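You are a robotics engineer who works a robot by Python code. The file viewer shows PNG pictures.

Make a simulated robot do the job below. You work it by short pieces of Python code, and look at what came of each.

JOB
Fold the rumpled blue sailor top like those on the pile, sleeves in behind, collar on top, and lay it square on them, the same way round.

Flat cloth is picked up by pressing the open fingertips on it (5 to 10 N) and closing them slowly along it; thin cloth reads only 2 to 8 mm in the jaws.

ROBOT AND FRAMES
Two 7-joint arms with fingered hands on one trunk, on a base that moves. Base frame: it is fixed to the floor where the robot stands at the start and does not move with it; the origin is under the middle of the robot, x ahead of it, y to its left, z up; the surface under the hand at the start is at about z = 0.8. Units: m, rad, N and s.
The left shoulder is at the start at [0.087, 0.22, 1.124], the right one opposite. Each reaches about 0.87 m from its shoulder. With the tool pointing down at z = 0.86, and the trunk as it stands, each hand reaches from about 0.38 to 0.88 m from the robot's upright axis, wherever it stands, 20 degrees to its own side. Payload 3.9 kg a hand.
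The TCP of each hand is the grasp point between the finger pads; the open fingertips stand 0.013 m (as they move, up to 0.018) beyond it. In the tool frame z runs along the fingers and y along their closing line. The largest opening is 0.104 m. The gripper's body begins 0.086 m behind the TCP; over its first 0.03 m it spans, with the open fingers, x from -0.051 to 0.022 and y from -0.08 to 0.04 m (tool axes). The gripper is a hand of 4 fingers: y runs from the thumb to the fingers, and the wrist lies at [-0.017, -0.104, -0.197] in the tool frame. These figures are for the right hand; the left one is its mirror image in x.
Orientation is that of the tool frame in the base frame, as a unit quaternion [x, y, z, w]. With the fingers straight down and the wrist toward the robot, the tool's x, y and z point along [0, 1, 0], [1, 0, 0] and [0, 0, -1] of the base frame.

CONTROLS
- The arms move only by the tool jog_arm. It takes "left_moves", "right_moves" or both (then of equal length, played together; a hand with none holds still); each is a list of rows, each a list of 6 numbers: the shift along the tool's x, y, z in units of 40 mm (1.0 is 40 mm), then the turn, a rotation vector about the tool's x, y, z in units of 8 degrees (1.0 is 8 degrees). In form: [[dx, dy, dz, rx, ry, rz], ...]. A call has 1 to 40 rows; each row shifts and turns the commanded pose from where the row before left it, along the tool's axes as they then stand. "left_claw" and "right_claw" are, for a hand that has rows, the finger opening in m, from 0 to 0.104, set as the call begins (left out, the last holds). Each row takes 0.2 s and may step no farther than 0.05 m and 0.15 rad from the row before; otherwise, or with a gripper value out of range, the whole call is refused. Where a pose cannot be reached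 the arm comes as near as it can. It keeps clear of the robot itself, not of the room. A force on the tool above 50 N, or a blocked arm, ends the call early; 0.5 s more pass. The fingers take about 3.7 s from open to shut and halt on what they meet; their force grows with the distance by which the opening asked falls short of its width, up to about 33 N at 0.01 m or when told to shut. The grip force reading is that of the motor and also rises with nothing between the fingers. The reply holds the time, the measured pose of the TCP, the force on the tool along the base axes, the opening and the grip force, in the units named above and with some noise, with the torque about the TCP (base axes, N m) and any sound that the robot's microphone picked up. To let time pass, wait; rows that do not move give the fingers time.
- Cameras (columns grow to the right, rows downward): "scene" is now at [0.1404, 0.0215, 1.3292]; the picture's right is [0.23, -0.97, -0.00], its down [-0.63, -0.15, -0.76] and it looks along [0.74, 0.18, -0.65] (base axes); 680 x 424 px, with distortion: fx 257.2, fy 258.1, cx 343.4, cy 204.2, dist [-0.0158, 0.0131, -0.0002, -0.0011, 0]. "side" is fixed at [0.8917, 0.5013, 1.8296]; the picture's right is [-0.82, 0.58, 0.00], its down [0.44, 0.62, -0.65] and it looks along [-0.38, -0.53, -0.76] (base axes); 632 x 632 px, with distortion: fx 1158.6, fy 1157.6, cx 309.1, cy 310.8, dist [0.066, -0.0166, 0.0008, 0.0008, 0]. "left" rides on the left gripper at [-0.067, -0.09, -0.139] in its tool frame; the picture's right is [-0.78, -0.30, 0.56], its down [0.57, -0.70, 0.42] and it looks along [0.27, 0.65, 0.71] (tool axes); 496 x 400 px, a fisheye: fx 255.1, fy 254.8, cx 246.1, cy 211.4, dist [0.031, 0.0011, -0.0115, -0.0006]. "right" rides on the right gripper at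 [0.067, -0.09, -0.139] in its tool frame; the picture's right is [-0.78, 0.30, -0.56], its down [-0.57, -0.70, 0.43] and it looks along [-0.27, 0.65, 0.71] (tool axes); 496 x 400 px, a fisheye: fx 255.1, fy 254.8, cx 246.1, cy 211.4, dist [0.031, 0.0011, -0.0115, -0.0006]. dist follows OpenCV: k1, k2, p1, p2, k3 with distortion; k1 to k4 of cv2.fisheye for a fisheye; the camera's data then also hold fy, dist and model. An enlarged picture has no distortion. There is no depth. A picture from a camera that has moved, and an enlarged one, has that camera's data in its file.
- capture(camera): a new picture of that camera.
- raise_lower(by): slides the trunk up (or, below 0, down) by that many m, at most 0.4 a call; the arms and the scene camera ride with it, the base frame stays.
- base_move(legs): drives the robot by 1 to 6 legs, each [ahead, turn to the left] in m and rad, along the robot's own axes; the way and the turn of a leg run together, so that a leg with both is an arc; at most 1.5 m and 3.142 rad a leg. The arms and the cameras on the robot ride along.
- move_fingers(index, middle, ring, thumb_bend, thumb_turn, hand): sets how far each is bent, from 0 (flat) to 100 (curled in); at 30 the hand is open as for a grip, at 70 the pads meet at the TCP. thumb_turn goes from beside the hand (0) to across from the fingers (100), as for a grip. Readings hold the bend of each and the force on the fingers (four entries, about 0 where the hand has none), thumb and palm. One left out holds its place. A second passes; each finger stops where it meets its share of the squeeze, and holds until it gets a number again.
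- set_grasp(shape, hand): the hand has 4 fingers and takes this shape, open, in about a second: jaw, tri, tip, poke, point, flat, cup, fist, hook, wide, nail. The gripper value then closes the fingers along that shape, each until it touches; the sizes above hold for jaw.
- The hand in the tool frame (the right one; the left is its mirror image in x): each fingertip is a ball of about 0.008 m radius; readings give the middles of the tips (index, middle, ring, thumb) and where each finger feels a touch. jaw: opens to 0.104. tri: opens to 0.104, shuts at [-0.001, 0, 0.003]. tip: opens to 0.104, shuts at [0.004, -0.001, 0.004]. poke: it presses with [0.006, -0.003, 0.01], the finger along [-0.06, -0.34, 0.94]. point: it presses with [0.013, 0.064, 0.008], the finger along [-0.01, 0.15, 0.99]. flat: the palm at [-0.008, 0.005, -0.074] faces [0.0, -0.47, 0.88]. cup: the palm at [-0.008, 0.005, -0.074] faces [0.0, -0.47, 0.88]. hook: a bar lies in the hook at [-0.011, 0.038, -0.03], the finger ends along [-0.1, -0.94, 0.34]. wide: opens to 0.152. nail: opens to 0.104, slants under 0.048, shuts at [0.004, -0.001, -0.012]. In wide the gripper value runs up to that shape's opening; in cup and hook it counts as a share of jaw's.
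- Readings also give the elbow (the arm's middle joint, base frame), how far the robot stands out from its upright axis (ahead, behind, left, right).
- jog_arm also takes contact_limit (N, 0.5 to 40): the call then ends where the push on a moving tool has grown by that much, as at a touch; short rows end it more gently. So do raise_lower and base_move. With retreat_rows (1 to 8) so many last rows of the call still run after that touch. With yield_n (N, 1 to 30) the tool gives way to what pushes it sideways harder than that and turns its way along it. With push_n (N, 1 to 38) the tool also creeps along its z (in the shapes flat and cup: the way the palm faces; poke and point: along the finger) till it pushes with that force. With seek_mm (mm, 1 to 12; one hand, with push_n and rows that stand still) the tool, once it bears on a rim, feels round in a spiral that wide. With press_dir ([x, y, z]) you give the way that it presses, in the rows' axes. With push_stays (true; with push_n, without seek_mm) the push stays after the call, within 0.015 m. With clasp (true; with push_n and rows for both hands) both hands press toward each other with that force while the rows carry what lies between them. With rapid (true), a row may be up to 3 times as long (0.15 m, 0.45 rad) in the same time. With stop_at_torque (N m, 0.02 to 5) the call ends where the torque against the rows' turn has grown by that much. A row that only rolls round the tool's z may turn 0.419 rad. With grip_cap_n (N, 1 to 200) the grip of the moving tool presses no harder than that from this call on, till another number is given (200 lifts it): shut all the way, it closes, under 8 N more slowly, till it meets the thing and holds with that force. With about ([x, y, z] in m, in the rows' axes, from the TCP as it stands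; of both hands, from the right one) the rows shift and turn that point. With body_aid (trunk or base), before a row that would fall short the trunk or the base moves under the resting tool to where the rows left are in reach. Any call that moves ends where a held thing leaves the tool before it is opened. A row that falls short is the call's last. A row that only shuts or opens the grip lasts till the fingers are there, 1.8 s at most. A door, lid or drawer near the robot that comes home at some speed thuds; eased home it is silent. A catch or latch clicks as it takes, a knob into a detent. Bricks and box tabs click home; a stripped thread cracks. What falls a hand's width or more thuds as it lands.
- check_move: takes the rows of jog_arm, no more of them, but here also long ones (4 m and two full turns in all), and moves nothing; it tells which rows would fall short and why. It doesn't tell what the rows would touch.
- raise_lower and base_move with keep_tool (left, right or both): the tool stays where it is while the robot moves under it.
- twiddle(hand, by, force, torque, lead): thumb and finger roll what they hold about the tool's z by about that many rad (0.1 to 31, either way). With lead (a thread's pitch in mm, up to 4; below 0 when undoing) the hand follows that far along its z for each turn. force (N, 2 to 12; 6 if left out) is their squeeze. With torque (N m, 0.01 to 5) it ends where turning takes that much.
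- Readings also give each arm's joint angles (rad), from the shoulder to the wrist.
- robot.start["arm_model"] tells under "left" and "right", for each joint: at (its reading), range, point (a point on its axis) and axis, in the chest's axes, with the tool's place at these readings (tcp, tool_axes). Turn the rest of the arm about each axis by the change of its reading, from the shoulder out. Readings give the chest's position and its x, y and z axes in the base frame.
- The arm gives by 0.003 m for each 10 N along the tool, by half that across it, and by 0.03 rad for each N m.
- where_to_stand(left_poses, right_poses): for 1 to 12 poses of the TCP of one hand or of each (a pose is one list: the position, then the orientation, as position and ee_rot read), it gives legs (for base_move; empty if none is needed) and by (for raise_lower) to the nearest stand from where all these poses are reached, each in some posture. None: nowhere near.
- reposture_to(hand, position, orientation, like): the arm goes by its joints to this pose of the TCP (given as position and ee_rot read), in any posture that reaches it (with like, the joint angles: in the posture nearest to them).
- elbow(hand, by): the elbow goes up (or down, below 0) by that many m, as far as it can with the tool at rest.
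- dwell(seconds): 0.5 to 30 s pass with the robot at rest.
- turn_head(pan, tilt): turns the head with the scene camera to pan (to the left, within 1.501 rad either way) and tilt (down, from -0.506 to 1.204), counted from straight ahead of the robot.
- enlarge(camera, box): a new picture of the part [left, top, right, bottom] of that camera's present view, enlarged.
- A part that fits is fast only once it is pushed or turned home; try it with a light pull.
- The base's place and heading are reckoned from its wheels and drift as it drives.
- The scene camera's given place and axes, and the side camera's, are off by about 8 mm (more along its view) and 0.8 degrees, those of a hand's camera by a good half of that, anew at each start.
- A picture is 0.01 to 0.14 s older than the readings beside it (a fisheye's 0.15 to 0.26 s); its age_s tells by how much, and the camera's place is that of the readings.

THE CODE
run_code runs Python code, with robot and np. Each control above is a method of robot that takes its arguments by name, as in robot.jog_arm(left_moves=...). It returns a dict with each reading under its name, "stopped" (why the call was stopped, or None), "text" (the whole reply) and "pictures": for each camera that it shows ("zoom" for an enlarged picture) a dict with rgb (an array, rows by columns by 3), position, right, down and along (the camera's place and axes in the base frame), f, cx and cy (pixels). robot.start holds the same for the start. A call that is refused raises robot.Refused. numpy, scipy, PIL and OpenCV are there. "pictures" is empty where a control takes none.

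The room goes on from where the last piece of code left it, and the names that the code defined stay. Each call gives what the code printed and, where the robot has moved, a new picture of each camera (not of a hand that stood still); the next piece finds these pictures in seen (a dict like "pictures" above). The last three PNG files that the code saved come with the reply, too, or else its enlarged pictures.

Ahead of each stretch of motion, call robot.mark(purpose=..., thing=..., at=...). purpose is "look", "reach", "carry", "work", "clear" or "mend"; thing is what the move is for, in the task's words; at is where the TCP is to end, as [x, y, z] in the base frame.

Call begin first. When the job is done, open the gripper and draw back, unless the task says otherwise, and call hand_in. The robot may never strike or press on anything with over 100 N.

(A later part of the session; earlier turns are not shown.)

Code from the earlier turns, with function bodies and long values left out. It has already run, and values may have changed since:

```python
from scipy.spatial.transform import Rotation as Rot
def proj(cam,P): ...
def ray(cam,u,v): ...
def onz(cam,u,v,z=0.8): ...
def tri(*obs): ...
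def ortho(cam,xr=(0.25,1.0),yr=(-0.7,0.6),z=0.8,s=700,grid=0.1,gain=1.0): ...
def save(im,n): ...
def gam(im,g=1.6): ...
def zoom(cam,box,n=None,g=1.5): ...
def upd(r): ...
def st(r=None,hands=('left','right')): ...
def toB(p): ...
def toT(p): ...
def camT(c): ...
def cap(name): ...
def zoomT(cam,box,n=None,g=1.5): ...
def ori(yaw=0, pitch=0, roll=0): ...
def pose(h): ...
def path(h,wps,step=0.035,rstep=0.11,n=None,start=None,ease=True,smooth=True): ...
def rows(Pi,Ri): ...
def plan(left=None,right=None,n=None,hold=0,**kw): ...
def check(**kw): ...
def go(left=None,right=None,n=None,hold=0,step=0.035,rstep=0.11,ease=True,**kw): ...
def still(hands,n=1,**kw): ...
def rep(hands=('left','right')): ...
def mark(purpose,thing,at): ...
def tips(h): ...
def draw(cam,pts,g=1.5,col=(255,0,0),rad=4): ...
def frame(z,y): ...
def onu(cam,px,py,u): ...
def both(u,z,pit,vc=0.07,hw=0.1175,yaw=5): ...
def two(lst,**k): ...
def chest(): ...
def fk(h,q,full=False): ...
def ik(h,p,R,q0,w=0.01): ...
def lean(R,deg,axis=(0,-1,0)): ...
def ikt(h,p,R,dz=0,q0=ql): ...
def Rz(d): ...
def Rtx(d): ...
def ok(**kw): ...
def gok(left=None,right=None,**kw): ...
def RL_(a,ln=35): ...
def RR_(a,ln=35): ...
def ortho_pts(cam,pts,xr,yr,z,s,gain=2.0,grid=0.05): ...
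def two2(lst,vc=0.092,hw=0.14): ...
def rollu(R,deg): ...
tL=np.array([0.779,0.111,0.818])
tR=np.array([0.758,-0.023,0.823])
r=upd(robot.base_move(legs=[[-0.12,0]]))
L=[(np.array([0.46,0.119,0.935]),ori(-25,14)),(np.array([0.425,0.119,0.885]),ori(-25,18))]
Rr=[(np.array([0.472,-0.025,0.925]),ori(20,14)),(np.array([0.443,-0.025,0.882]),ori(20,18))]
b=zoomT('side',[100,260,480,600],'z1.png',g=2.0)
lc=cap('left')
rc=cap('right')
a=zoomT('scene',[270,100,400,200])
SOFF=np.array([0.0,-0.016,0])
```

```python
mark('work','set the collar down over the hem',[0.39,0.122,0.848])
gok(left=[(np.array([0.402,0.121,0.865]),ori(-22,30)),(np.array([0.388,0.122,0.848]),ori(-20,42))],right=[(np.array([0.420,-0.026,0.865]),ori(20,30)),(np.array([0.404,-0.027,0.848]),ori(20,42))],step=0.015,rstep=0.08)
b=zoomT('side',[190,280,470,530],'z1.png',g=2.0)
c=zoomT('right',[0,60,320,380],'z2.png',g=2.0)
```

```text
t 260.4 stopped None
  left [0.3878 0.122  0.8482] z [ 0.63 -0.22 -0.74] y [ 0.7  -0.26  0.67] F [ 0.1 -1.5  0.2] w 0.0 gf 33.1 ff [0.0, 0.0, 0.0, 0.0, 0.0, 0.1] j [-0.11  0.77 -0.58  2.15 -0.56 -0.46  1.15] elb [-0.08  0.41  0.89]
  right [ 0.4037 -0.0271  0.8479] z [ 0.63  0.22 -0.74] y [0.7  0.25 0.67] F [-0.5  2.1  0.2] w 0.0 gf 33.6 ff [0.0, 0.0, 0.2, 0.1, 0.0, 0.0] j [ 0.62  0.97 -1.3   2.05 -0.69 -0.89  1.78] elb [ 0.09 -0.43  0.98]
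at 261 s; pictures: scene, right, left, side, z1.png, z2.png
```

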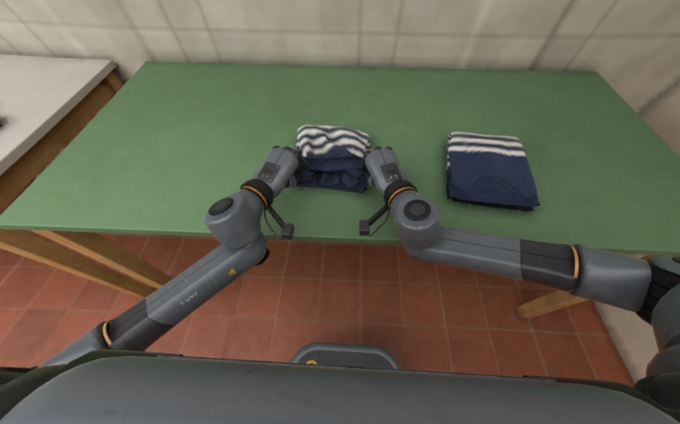

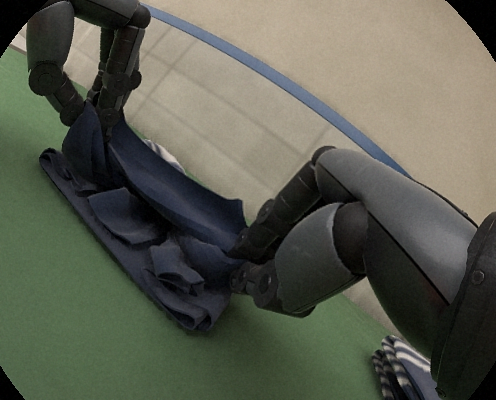

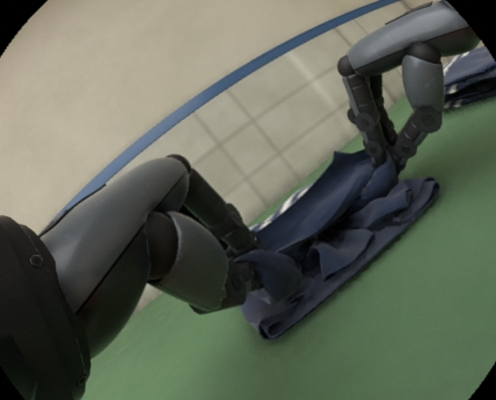

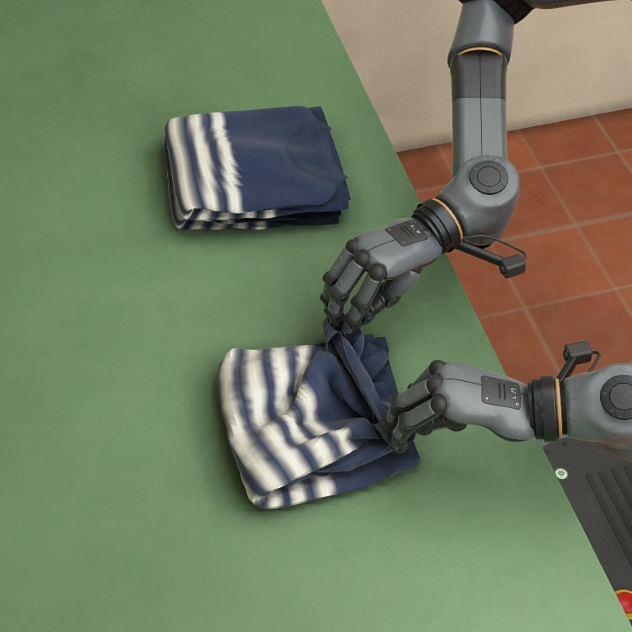

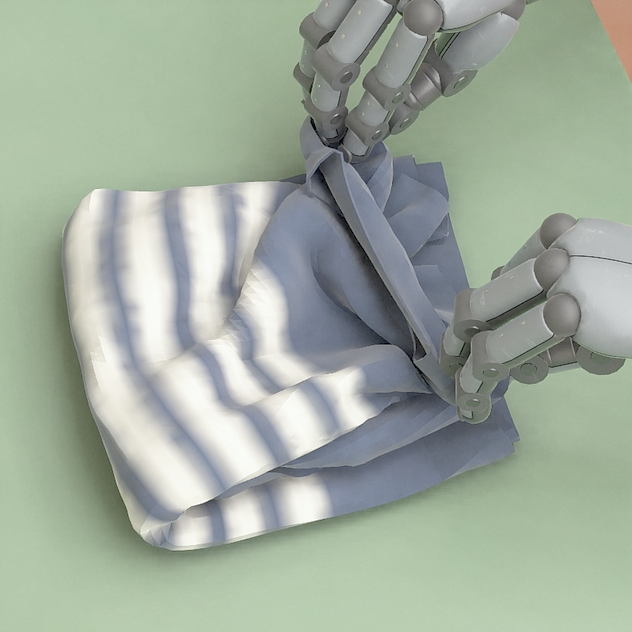

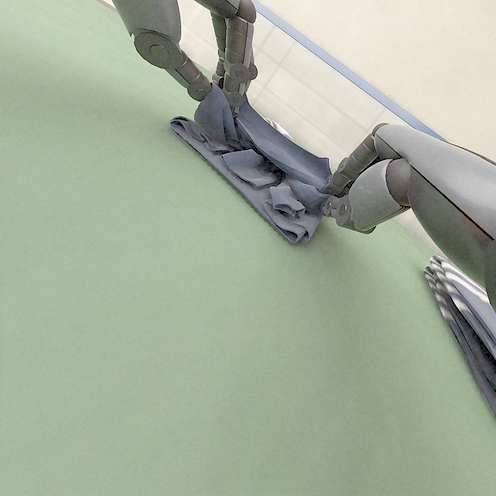

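```python
a=zoomT('scene',[280,110,390,200],'z1.png',g=2.0)
for n,p,z in [('topL boundary',(365,375),0.835),('top mid boundary',(262,262),0.835),('topR boundary',(280,185),0.828),('botL boundary',(333,510),0.805),('foldL',(150,540),0.812),('foldR',(66,225),0.815),('fold mid',(85,380),0.82),('hemL',(515,450),0.803),('hemR',(440,165),0.806)]:
    print(n,(onz(b,*p,z)+SOFF-[0,0.58*(z-0.806),0]*np.array([0,0,0])).round(3))
zq=zoomT('side',[150,80,370,260],'z2.png')
```

```text
topL boundary [0.438 0.108 0.835]
top mid boundary [0.467 0.033 0.835]
topR boundary [ 0.446 -0.017  0.828]
botL boundary [0.466 0.156 0.805]
foldL [0.551 0.155 0.812]
foldR [ 0.551 -0.029  0.815]
fold mid [0.562 0.068 0.82 ]
hemL [0.375 0.145 0.803]
hemR [ 0.359 -0.026  0.806]
at 264 s; pictures: z1.png, z2.png
```

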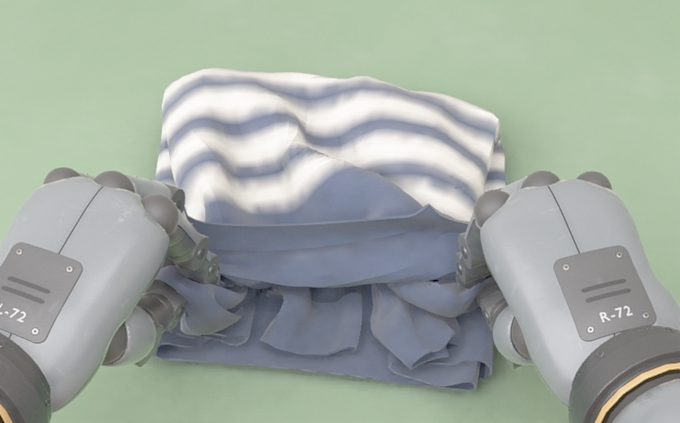

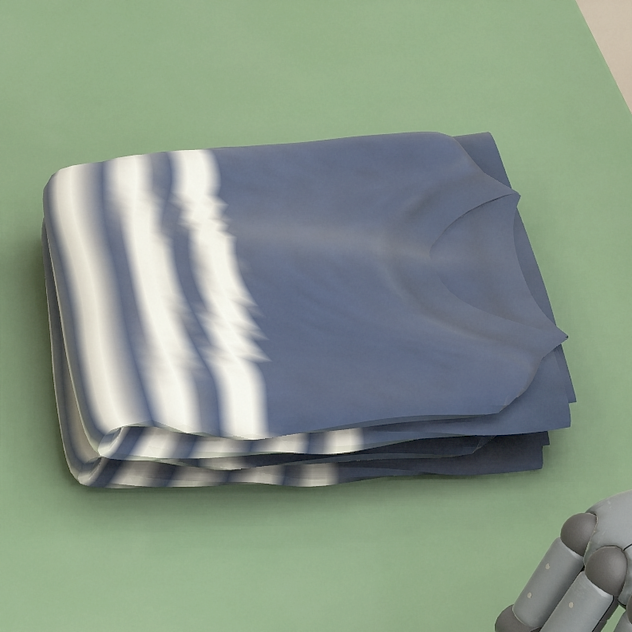

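```python
mark('mend','the half fold, which rolled too far toward the hem',[0.437,0.124,0.855])
L=[(np.array([0.44,0.121,0.905]),ori(-22,28)),(np.array([0.53,0.120,0.955]),ori(-24,16)),(np.array([0.625,0.119,0.962]),ori(-25,10))]
Rr=[(np.array([0.452,-0.026,0.897]),ori(20,28)),(np.array([0.535,-0.025,0.942]),ori(18,16)),(np.array([0.62,-0.025,0.947]),ori(17,10))]
gok(left=L,right=Rr,step=0.025)
b=zoomT('side',[100,280,440,560],'z1.png',g=2.0)
L=[(np.array([0.545,0.121,0.95]),ori(-24,15)),(np.array([0.48,0.123,0.91]),ori(-22,25)),(np.array([0.445,0.124,0.862]),ori(-20,38))]
Rr=[(np.array([0.548,-0.025,0.937]),ori(18,15)),(np.array([0.487,-0.025,0.903]),ori(20,25)),(np.array([0.452,-0.025,0.860]),ori(20,38))]
gok(left=L,right=Rr,step=0.022)
b=zoomT('side',[160,280,440,540],'z2.png',g=2.0)
a=zoomT('scene',[280,105,390,200],'z3.png',g=2.0)
```

```text
t 266.7 stopped None
  left [0.6252 0.1209 0.9615] z [ 0.16 -0.08 -0.98] y [ 0.89 -0.42  0.18] F [-0.3 -0.6 -0.4] w 0.0 gf 33.3 ff [0.0, 0.0, 0.0, 0.0, 0.0, 0.0] j [ 1.18  0.79 -0.93  1.36  1.08 -0.93  0.37] elb [0.2  0.35 1.08]
  right [ 0.6201 -0.0246  0.9479] z [ 0.17  0.06 -0.98] y [0.94 0.28 0.18] F [-0.1  1.4 -0.4] w 0.0 gf 32.9 ff [0.0, 0.1, 0.0, 0.0, 0.0, 0.0] j [ 1.4   0.67 -1.3   1.33  0.95 -0.87  0.87] elb [ 0.22 -0.31  1.12]
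t 270.0 stopped None
  left [0.4446 0.1229 0.8624] z [ 0.58 -0.21 -0.79] y [ 0.74 -0.27  0.62] F [-0.2 -0.7  0.1] w 0.0 gf 33.2 ff [0.1, 0.1, 0.1, 0.0, 0.0, 0.1] j [ 0.17  0.87 -0.67  2.06 -0.31 -0.56  1.15] elb [-0.    0.43  0.92]
  right [ 0.4517 -0.0262  0.8594] z [ 0.58  0.21 -0.79] y [0.74 0.28 0.61] F [-0.6  1.6 -0.2] w 0.0 gf 33.4 ff [0.0, 0.0, 0.1, 0.0, 0.1, 0.1] j [ 0.72  0.93 -1.25  1.96 -0.46 -0.81  1.66] elb [ 0.11 -0.42  0.99]
at 270 s; pictures: scene, right, left, side, z1.png, z2.png, z3.png
```

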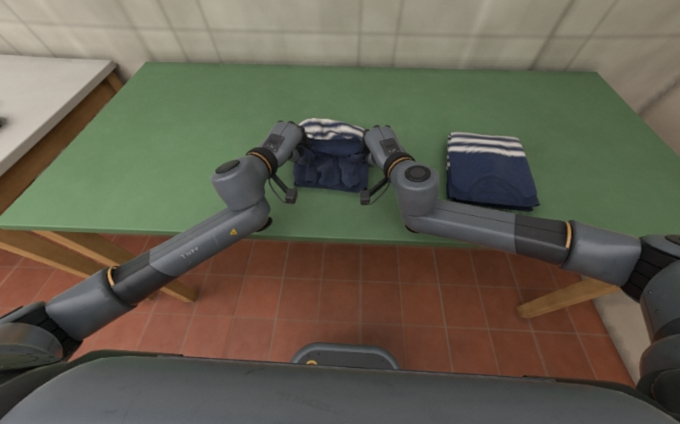

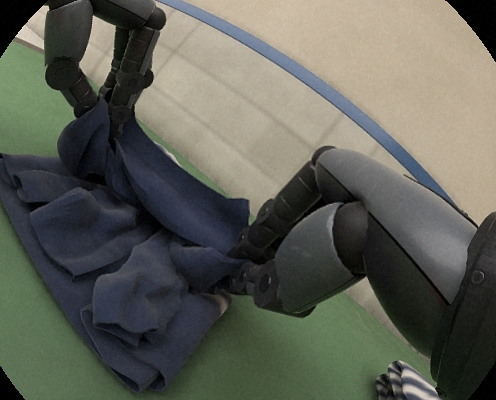

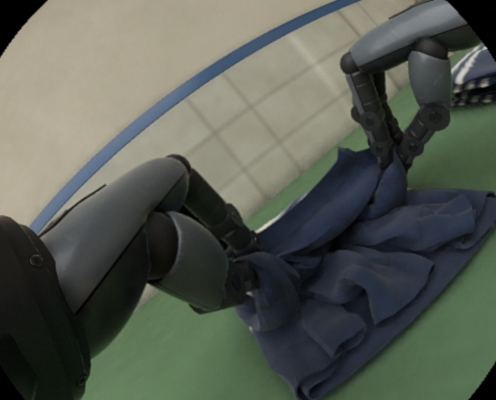

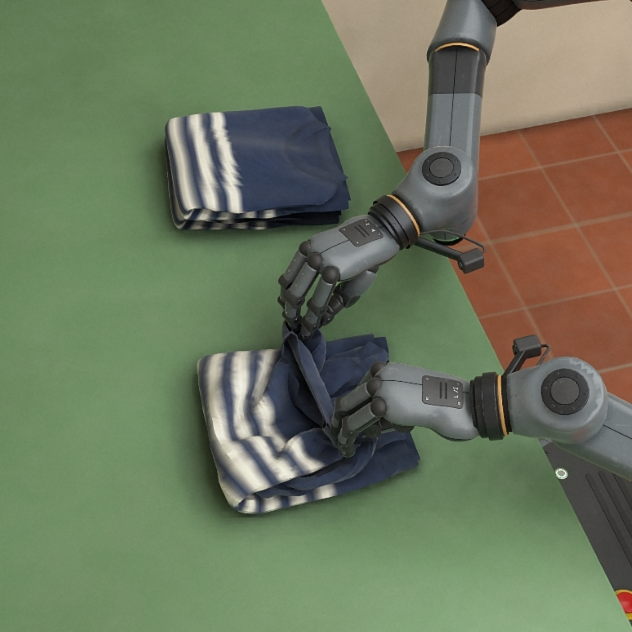

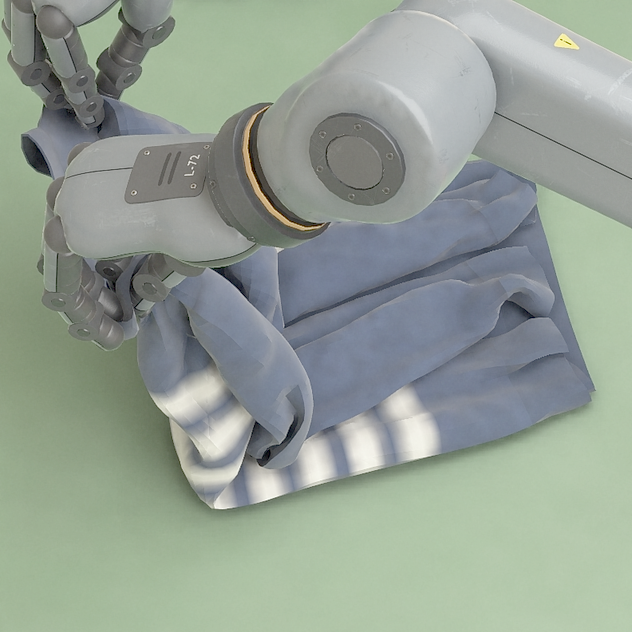

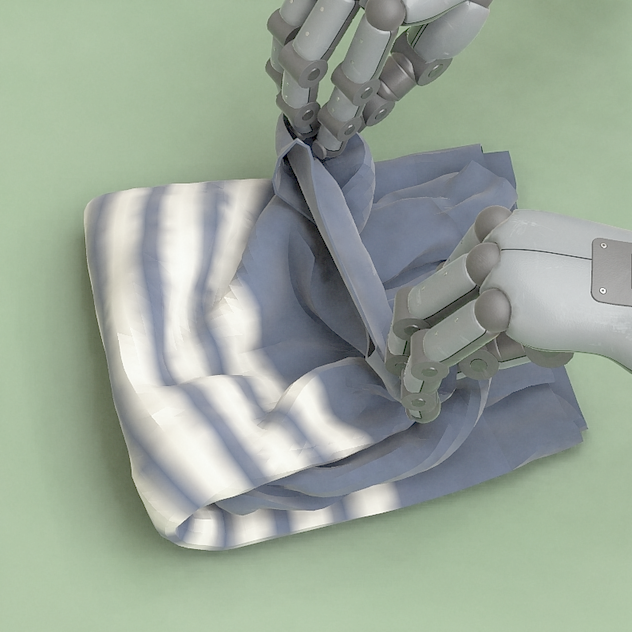

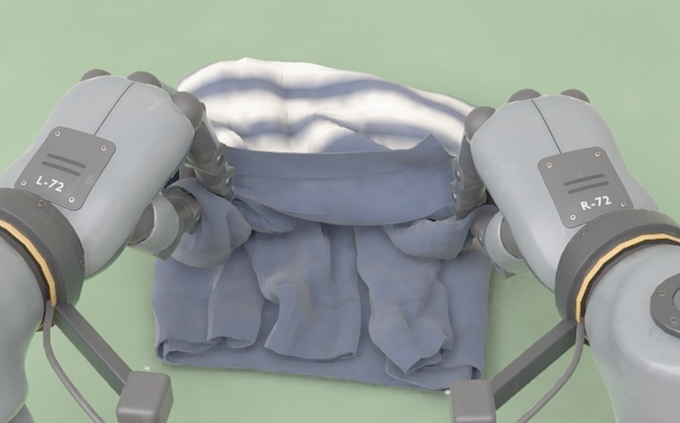

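```python
mark('work','set the collar down',[0.436,0.126,0.85])
gok(left=[(np.array([0.436,0.126,0.851]),ori(-20,44))],right=[(np.array([0.443,-0.024,0.849]),ori(20,44))],n=3)
mark('clear','let go of the shoulders',[0.40,0.15,0.92])
gok(left=[np.array([0.430,0.127,0.857])],right=[np.array([0.437,-0.025,0.855])],n=3,hold=2,left_claw=0.032,right_claw=0.032)
gok(left=[(np.array([0.405,0.14,0.885]),ori(-20,38)),(np.array([0.385,0.16,0.92]),ori(-22,15))],right=[(np.array([0.41,-0.038,0.883]),ori(20,38)),(np.array([0.385,-0.06,0.92]),ori(22,15))],step=0.025)
b=zoomT('side',[160,280,440,540],'z2.png',g=2.0)
a=zoomT('scene',[280,105,390,200],'z3.png',g=2.0)
```

```text
t 271.3 stopped None
  left [0.436  0.126  0.8507] z [ 0.65 -0.23 -0.72] y [ 0.68 -0.25  0.69] F [-0.  -1.3  0.1] w 0.0 gf 33.6 ff [0.0, 0.0, 0.0, 0.0, 0.1, 0.0] j [ 0.02  0.73 -0.57  2.   -0.55 -0.39  1.18] elb [-0.04  0.41  0.89]
  right [ 0.4432 -0.0238  0.849 ] z [ 0.65  0.24 -0.72] y [0.68 0.24 0.69] F [-0.5  1.4 -0.3] w 0.0 gf 32.9 ff [0.0, 0.0, 0.0, 0.0, 0.0, 0.1] j [ 0.62  0.89 -1.22  1.91 -0.72 -0.79  1.79] elb [ 0.09 -0.41  0.97]
t 272.7 stopped None
  left [0.4305 0.1282 0.8567] z [ 0.65 -0.23 -0.72] y [ 0.68 -0.25  0.69] F [ 0.  -0.3 -0.2] w 0.032 gf 0.2 ff [0.1, 0.0, 0.1, 0.0, 0.1, 0.0] j [ 0.01  0.77 -0.58  2.04 -0.54 -0.41  1.2 ] elb [-0.04  0.41  0.9 ]
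  right [ 0.4378 -0.0252  0.8554] z [ 0.65  0.24 -0.72] y [0.68 0.24 0.69] F [-0.7  0.9 -0.5] w 0.0338 gf 3.9 ff [0.0, 0.0, 0.1, 0.0, 0.0, 0.0] j [ 0.62  0.91 -1.22  1.95 -0.7  -0.81  1.77] elb [ 0.09 -0.42  0.97]
t 273.9 stopped stopped in row 4 (right hand): the held thing left the tool; the commanded pose is now the measured one
  left [0.399  0.1447 0.8945] z [ 0.49 -0.18 -0.85] y [ 0.8  -0.3   0.53] F [-0.1 -0.  -0.2] w 0.032 gf 0.0 ff [0.1, 0.1, 0.0, 0.1, 0.0, 0.0] j [ 0.15  1.14 -0.64  2.32 -0.06 -0.69  1.14] elb [-0.02  0.48  0.98]
  right [ 0.403  -0.0447  0.8922] z [ 0.49  0.19 -0.85] y [0.8  0.3  0.52] F [-0.3  0.5 -0.2] w 0.0309 gf 0.1 ff [0.0, 0.1, 0.0, 0.0, 0.0, 0.0] j [ 0.74  1.1  -1.24  2.25 -0.21 -0.92  1.53] elb [ 0.1  -0.45  1.03]
at 274 s; pictures: scene, right, left, side, z2.png, z3.png
```

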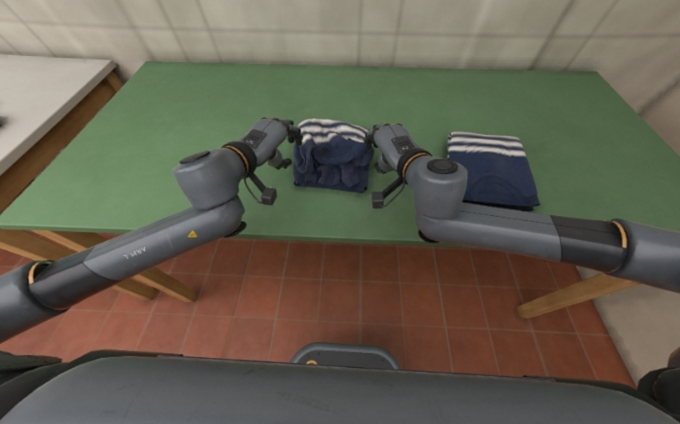

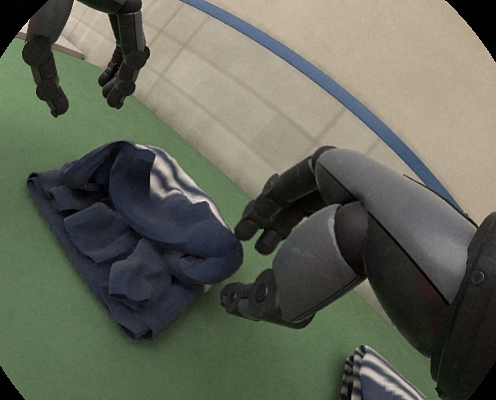

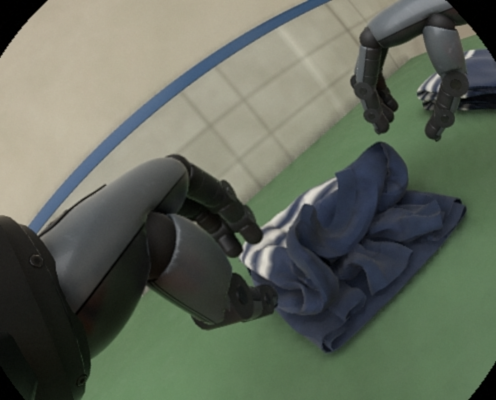

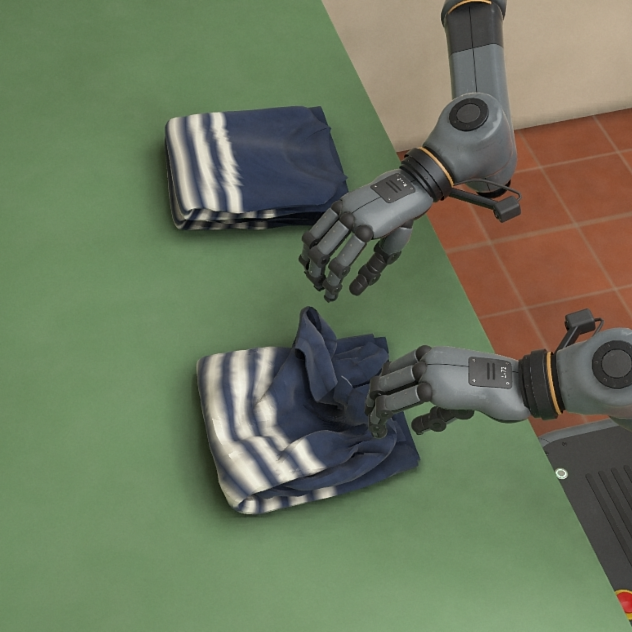

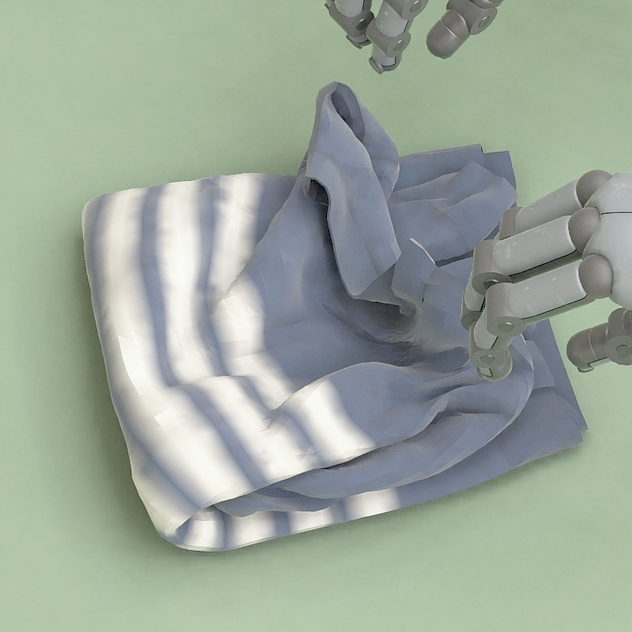

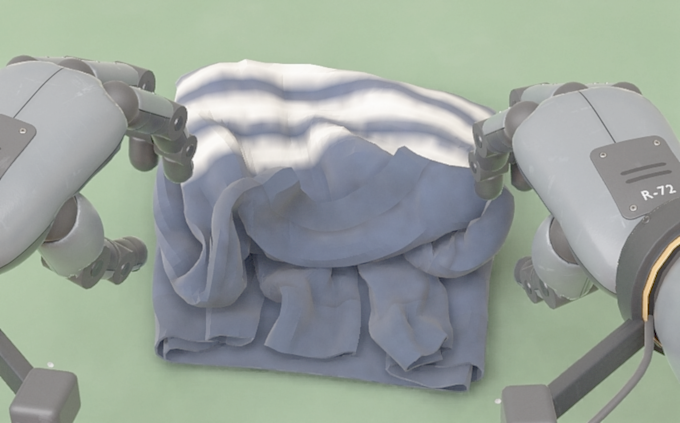

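```python
r=upd(robot.dwell(seconds=1.0))
lz=zoomT('left',[240,125,470,355],'z1.png',g=2.2)
rz=zoomT('right',[20,120,250,350],'z2.png',g=2.2)
bz=zoomT('side',[250,290,430,490],'z3.png',g=2.2)
az=zoomT('scene',[285,112,385,197])
```

```text
at 275 s; pictures: scene, side, z1.png, z2.png, z3.png
```

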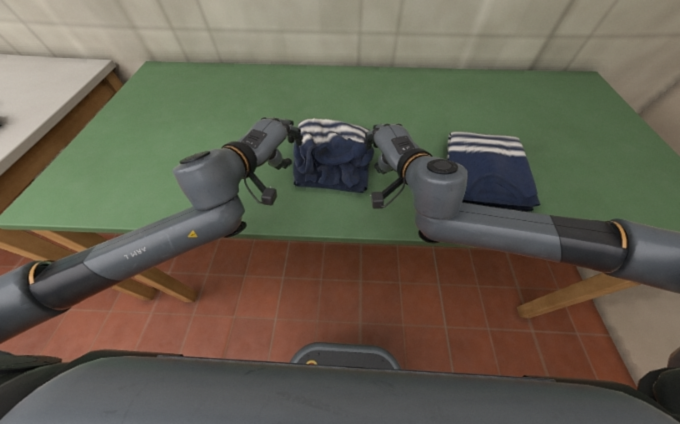

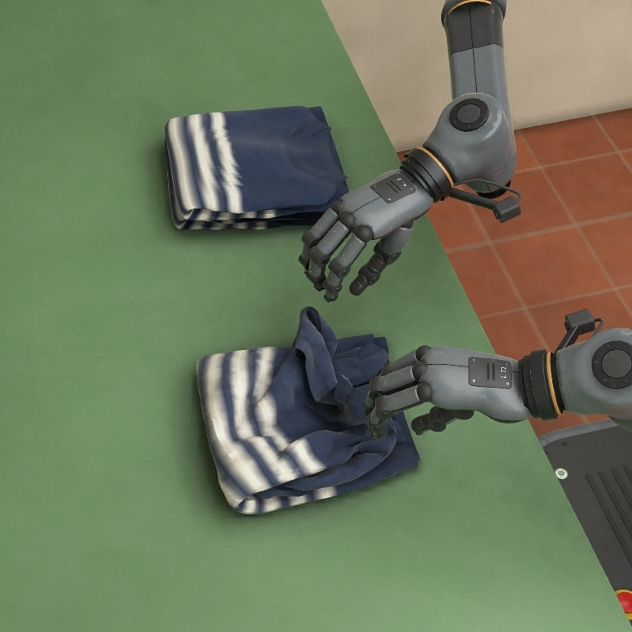

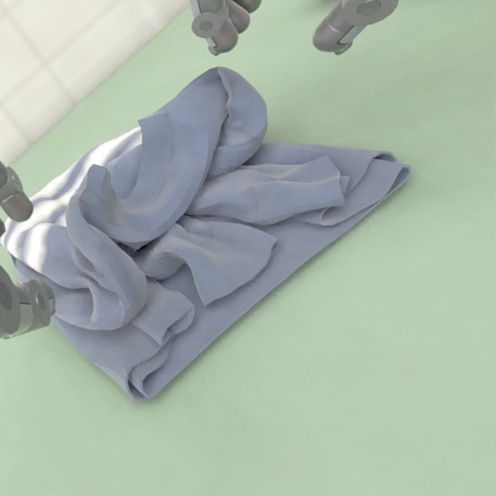

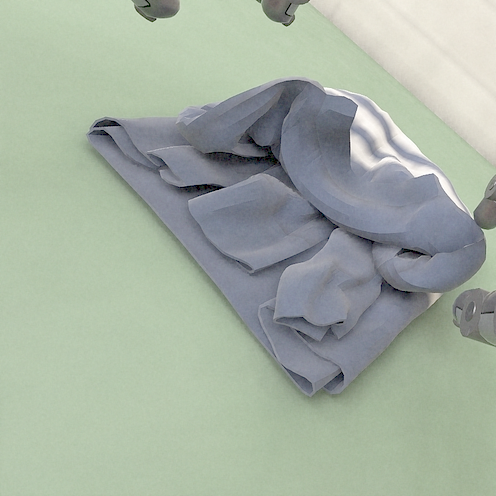

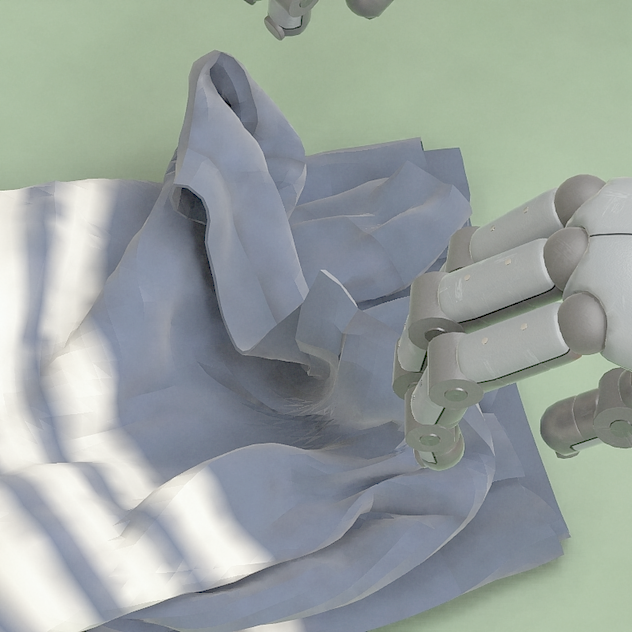

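```python
def sidefix(cam,px,py):
    k=cam['f']/1158.6;return (cam,px-9.0*k,py-16.0*k)
P={}
for n,l,r_,s in [('neckR',(138,121),(437,175),(176,185)),('neckL',(95,166),(357,107),(322,270)),('shR',(218,68),(484,240),(215,52)),('neck mid',(122,198),(372,172),(243,353))]:
    p,e=tri((lz,*l),(rz,*r_));P[n]=p;print(n,p.round(3),np.round(e,3),tri((lz,*l),(rz,*r_),sidefix(bz,*s))[0].round(3))
for n,l,r_ in [('seamL1',(68,215),(300,80)),('seamL2',(125,262),(222,108)),('seamL3',(140,305),(185,135)),('hemL',(138,398),(88,135)),('hemR',(409,172),(309,395))]:
    p,e=tri((lz,*l),(rz,*r_));P[n]=p;print(n,p.round(3),np.round(e,3))
pts=np.array(list(P.values()))
save(draw(az,pts,g=2.2),'z1.png')
save(np.hstack([draw(lz,pts,g=2.2),draw(rz,pts,g=2.2)]),'z2.png')
```

```text
neckR [0.465 0.019 0.874] [0.007 0.007] [0.476 0.015 0.872]
neckL [0.43  0.075 0.886] [0.006 0.006] [0.439 0.073 0.884]
shR [ 0.441 -0.035  0.873] [0.006 0.006] [ 0.449 -0.04   0.872]
neck mid [0.471 0.061 0.837] [0.009 0.009] [0.468 0.061 0.839]
seamL1 [0.42  0.108 0.878] [0.006 0.006]
seamL2 [0.381 0.107 0.857] [0.004 0.004]
seamL3 [0.379 0.115 0.834] [0.003 0.003]
hemL [0.364 0.146 0.809] [0.001 0.001]
hemR [ 0.355 -0.023  0.801] [0.002 0.002]
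at 275 s; pictures: z1.png, z2.png
```

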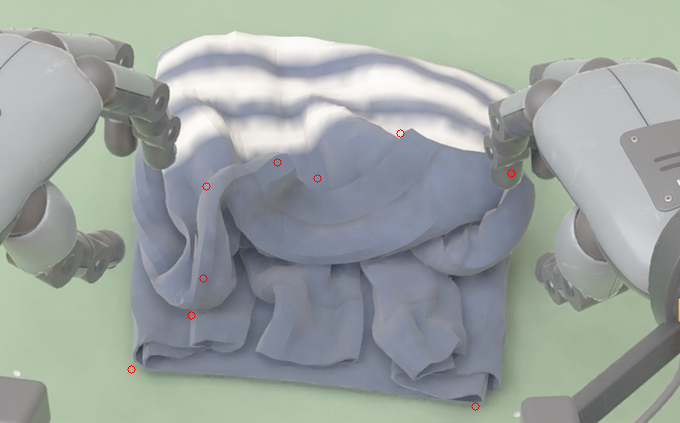

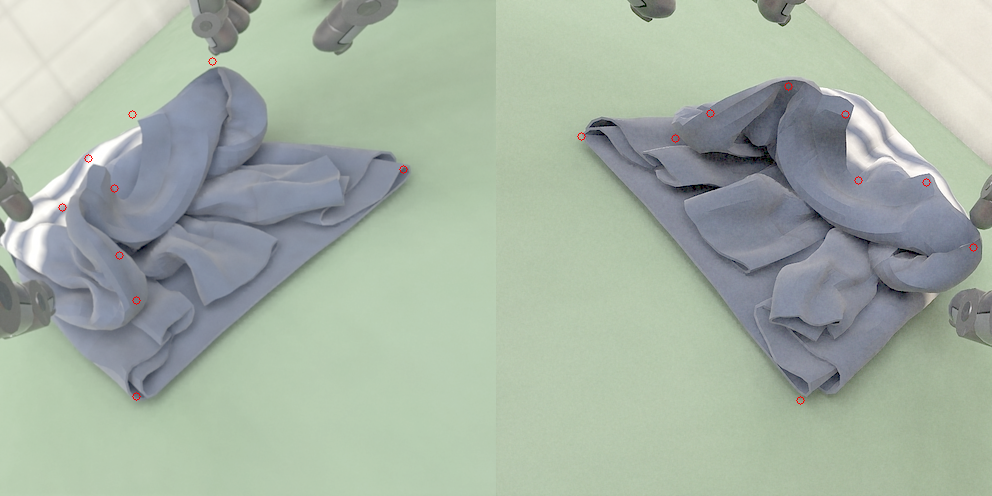

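```python
def Rty(d): return Rot.from_euler('y',d,degrees=True).as_matrix()
def oL(p,r=18,y=0): return ori(y,p)@Rty(-r)
def oR(p,r=18,y=0): return ori(-y,p)@Rty(r)
nL=np.array([0.426,0.096,0.868]);nR=np.array([0.453,-0.018,0.860])
mark('mend','collar strip, which stayed turned back',nL)
L=[(np.array([0.41,0.125,0.915]),oL(15,12,-10)),(nL+np.array([0,0.008,0.04]),oL(3))];Rr=[(np.array([0.425,-0.04,0.912]),oR(15,12,-10)),(nR+np.array([0,-0.008,0.045]),oR(3))]
assert ok(left=L+[nL,(np.array([0.385,0.128,0.848]),oL(50))],right=Rr+[nR,(np.array([0.396,-0.023,0.848]),oR(50))])
go(left=L,right=Rr,step=0.025,left_claw=0.042,right_claw=0.046)
lz=zoomT('left',[190,170,390,370]);rz=zoomT('right',[100,160,300,360])
save(np.hstack([draw(lz,[nL,nR],g=2.2),draw(rz,[nL,nR],g=2.2)]),'z2.png')
bz=zoomT('side',[250,290,430,490],'z3.png',g=2.2)
```

```text
t 277.3 stopped None
  left [0.4255 0.1041 0.908 ] z [ 0.05 -0.31 -0.95] y [ 1.   -0.    0.05] F [-0.4 -0.  -0.3] w 0.0403 gf 0.2 ff [0.0, 0.1, 0.0, 0.0, 0.0, 0.1] j [ 0.62  1.02 -0.71  2.2   0.68 -1.19  1.26] elb [0.09 0.44 1.  ]
  right [ 0.4528 -0.026   0.9051] z [ 0.05  0.3  -0.95] y [ 1.   -0.    0.05] F [-0.3  0.3  0. ] w 0.0447 gf 0.0 ff [0.0, 0.1, 0.0, 0.0, 0.0, 0.0] j [ 1.03  0.96 -1.13  2.05  0.69 -1.11  1.52] elb [ 0.16 -0.4   1.06]
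at 277 s; pictures: scene, right, left, side, z2.png, z3.png
```

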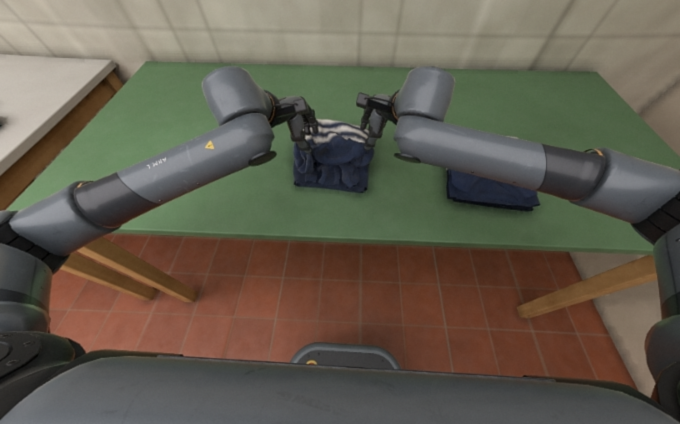

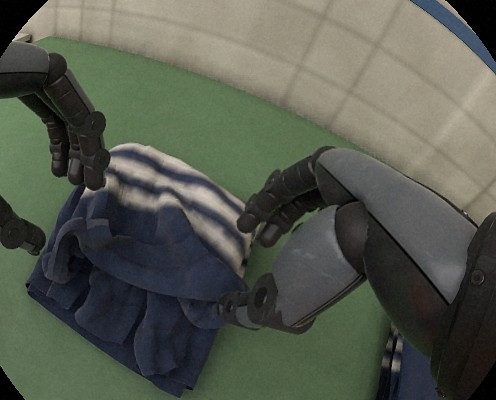

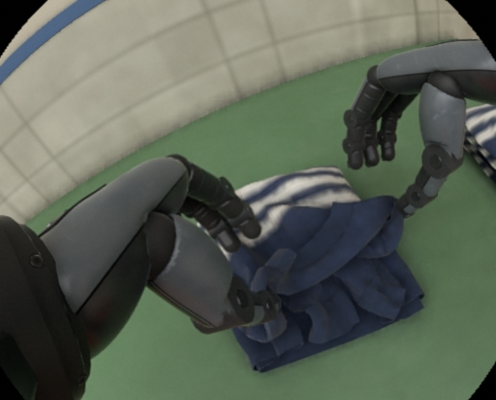

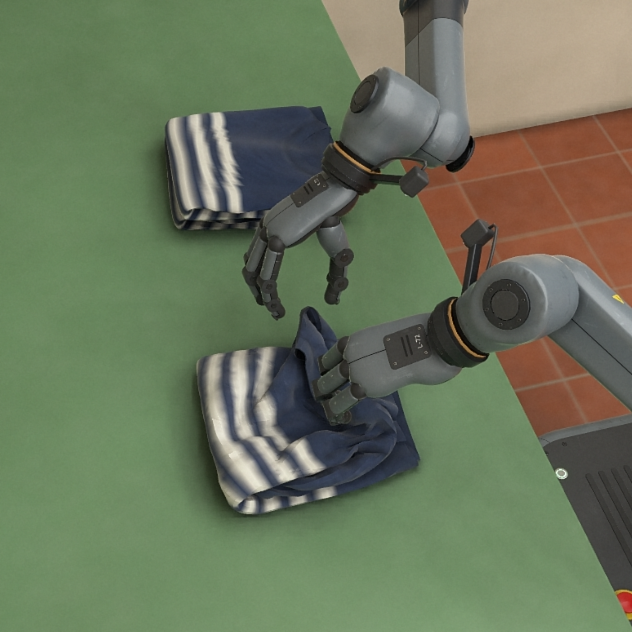

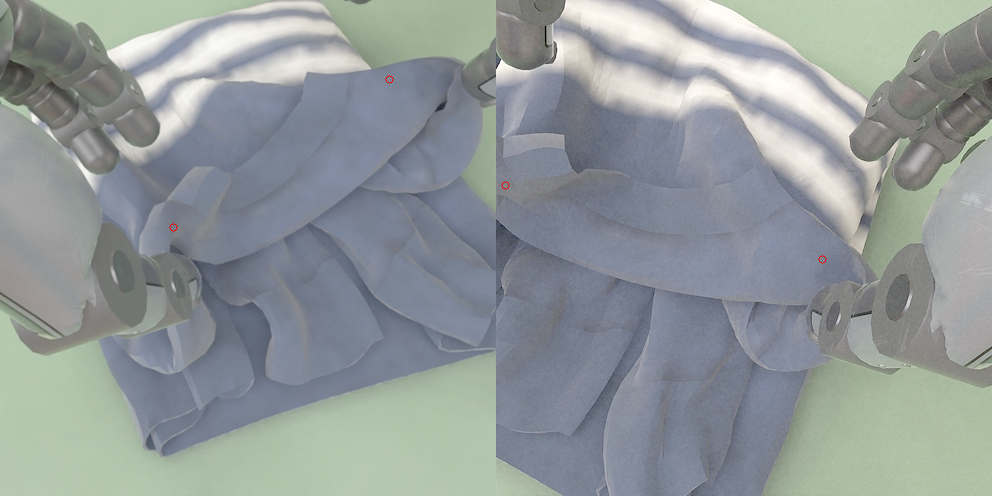

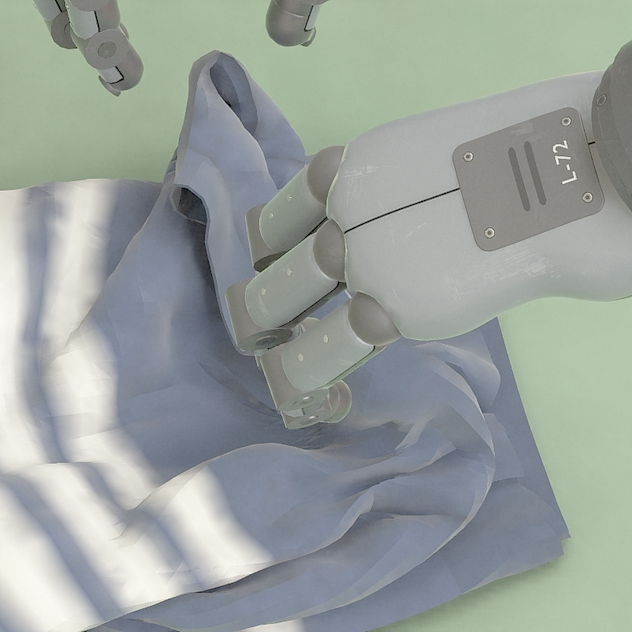

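```python
nL=np.array([0.426,0.091,0.866]);nR=np.array([0.455,-0.017,0.858])
mark('mend','collar strip, which stayed turned back',nL)
gok(left=[(nL,oL(3))],right=[(nR,oR(3))],step=0.018)
lz=zoomT('left',[170,150,370,350]);rz=zoomT('right',[120,150,320,350])
save(np.hstack([gam(lz['rgb'],2.2),gam(rz['rgb'],2.2)]),'z1.png')
still(['left','right'],2,left_claw=0.0,right_claw=0.0)
gok(left=[(np.array([0.412,0.103,0.870]),oL(22))],right=[(np.array([0.430,-0.019,0.866]),oR(22))],step=0.015,rstep=0.08)
lz=zoomT('left',[170,150,420,380]);rz=zoomT('right',[70,150,320,380])
save(np.hstack([gam(lz['rgb'],2.2),gam(rz['rgb'],2.2)]),'z2.png')
bz=zoomT('side',[190,280,440,530],'z3.png',g=2.2)
```

```text
t 278.5 stopped None
  left [0.4265 0.0913 0.8655] z [ 0.05 -0.31 -0.95] y [ 1.   -0.    0.05] F [ 0.1 -0.2 -0.4] w 0.0403 gf 0.0 ff [0.1, 0.0, 0.0, 0.0, 0.1, 0.0] j [ 0.59  0.96 -0.8   2.15  0.56 -1.13  1.29] elb [0.09 0.43 0.98]
  right [ 0.455  -0.0163  0.858 ] z [ 0.05  0.31 -0.95] y [ 1.   -0.    0.05] F [-0.3  0.5  0. ] w 0.0447 gf 0.1 ff [0.0, 0.0, 0.0, 0.0, 0.1, 0.0] j [ 0.96  0.89 -1.18  1.98  0.57 -1.05  1.54] elb [ 0.16 -0.39  1.03]
t 281.3 stopped None
  left [0.4266 0.0912 0.8661] z [ 0.05 -0.31 -0.95] y [ 1.   -0.    0.05] F [ 0.2 -0.2 -0.4] w 0.0 gf 33.4 ff [0.0, 0.1, 0.0, 0.0, 0.0, 0.0] j [ 0.59  0.96 -0.8   2.15  0.56 -1.13  1.29] elb [0.09 0.43 0.98]
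  right [ 0.4551 -0.0173  0.8575] z [ 0.05  0.31 -0.95] y [ 1.   -0.    0.05] F [-0.3  0.3 -0.2] w 0.0 gf 33.3 ff [0.0, 0.0, 0.1, 0.1, 0.1, 0.0] j [ 0.96  0.89 -1.18  1.98  0.57 -1.05  1.54] elb [ 0.16 -0.39  1.03]
t 283.0 stopped None
  left [0.4116 0.1023 0.8703] z [ 0.35 -0.3  -0.88] y [0.93 0.   0.37] F [ 0.1 -0.5 -0.3] w 0.0 gf 32.8 ff [0.1, 0.0, 0.0, 0.0, 0.0, 0.0] j [ 0.33  0.98 -0.79  2.24  0.01 -0.94  1.41] elb [0.03 0.45 0.96]
  right [ 0.4297 -0.0181  0.8664] z [ 0.36  0.31 -0.88] y [0.93 0.   0.37] F [-0.4  0.6 -0.3] w 0.0 gf 33.0 ff [0.1, 0.0, 0.0, 0.0, 0.1, 0.1] j [ 0.78  0.93 -1.22  2.1  -0.03 -1.03  1.74] elb [ 0.12 -0.41  1.  ]
at 284 s; pictures: scene, right, left, side, z1.png, z2.png, z3.png
```

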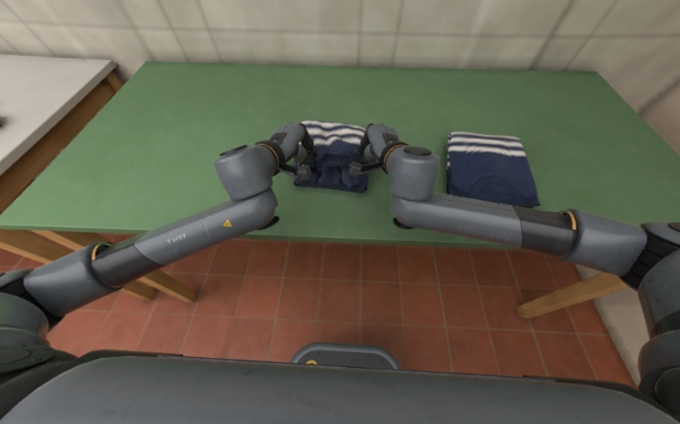

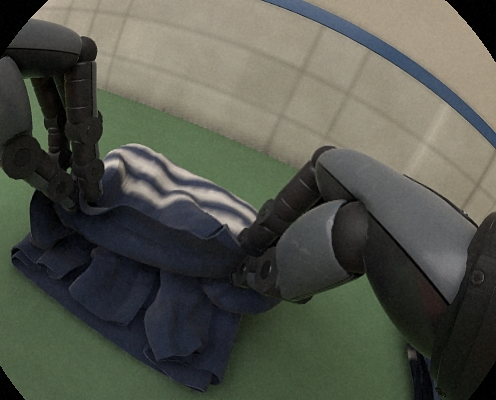

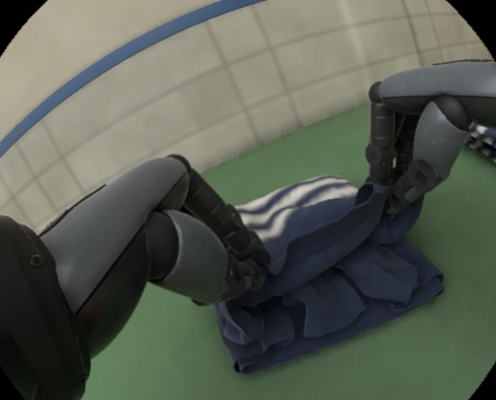

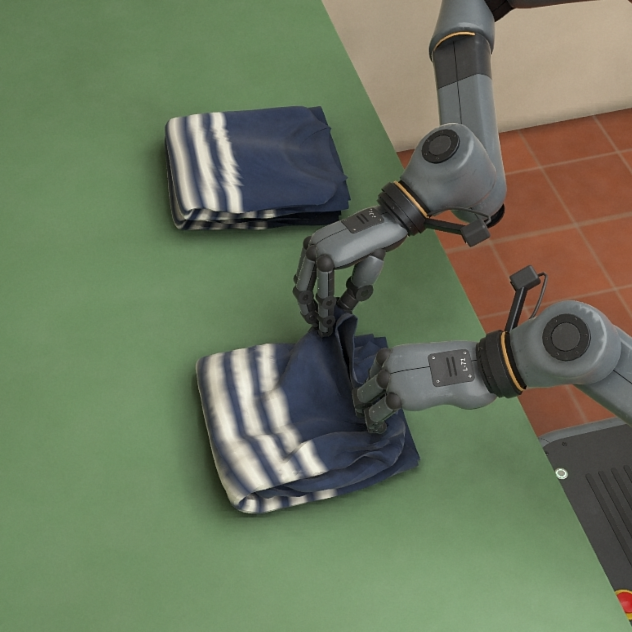

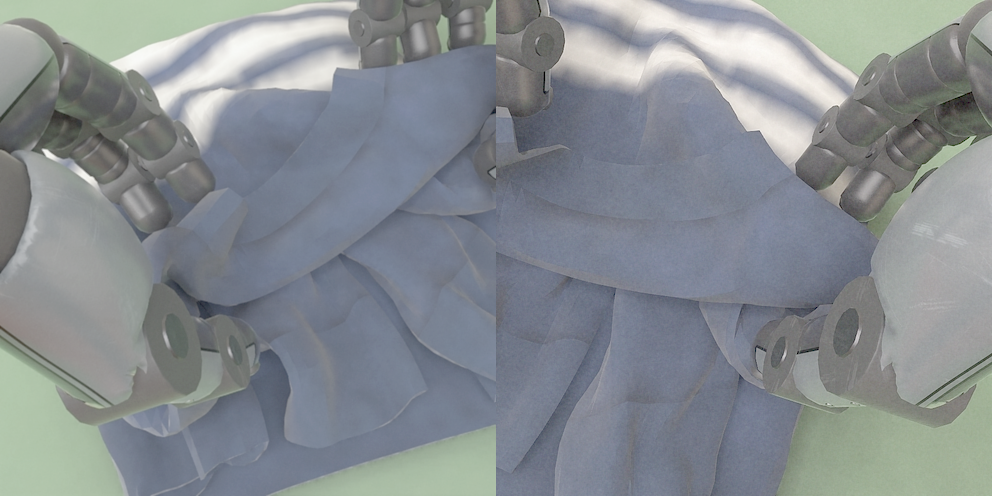

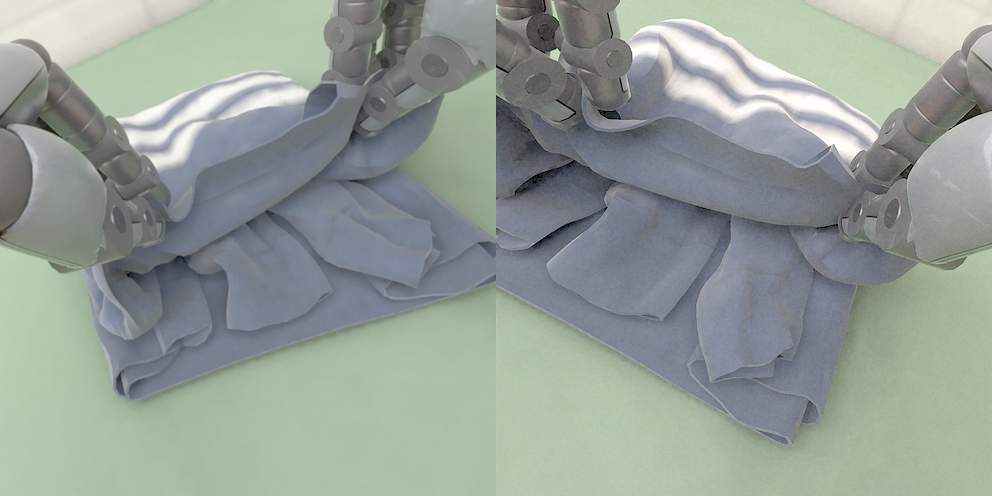

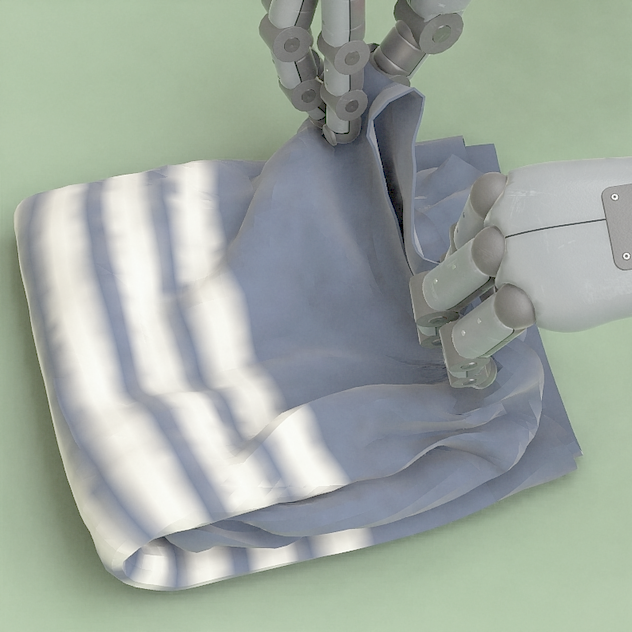

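```python
mark('mend','lay the collar flat over the hem',[0.378,0.125,0.846])
gok(left=[(np.array([0.393,0.116,0.860]),oL(40)),(np.array([0.378,0.125,0.846]),oL(54))],right=[(np.array([0.408,-0.016,0.858]),oR(40)),(np.array([0.391,-0.014,0.846]),oR(54))],step=0.012,rstep=0.08)
bz=zoomT('side',[190,280,440,530],'z3.png',g=2.2)
a=zoomT('scene',[280,110,390,200],'z1.png',g=2.0)
```

```text
t 285.9 stopped None
  left [0.3779 0.1256 0.8456] z [ 0.77 -0.31 -0.56] y [0.59 0.   0.81] F [-0.  -2.2  0.8] w 0.0 gf 32.4 ff [0.0, 0.1, 0.0, 0.0, 0.0, 0.0] j [-0.25  0.64 -0.44  1.99 -1.59 -0.31  2.24] elb [-0.12  0.39  0.88]
  right [ 0.3913 -0.0142  0.8463] z [ 0.77  0.31 -0.55] y [ 0.58 -0.    0.81] F [-0.2  2.8 -0.4] w 0.0 gf 33.2 ff [0.0, 0.0, 0.0, 0.1, 0.0, 0.0] j [ 0.53  0.84 -1.32  1.92 -1.08 -1.06  2.16] elb [ 0.07 -0.41  0.94]
at 286 s; pictures: scene, right, left, side, z3.png, z1.png
```

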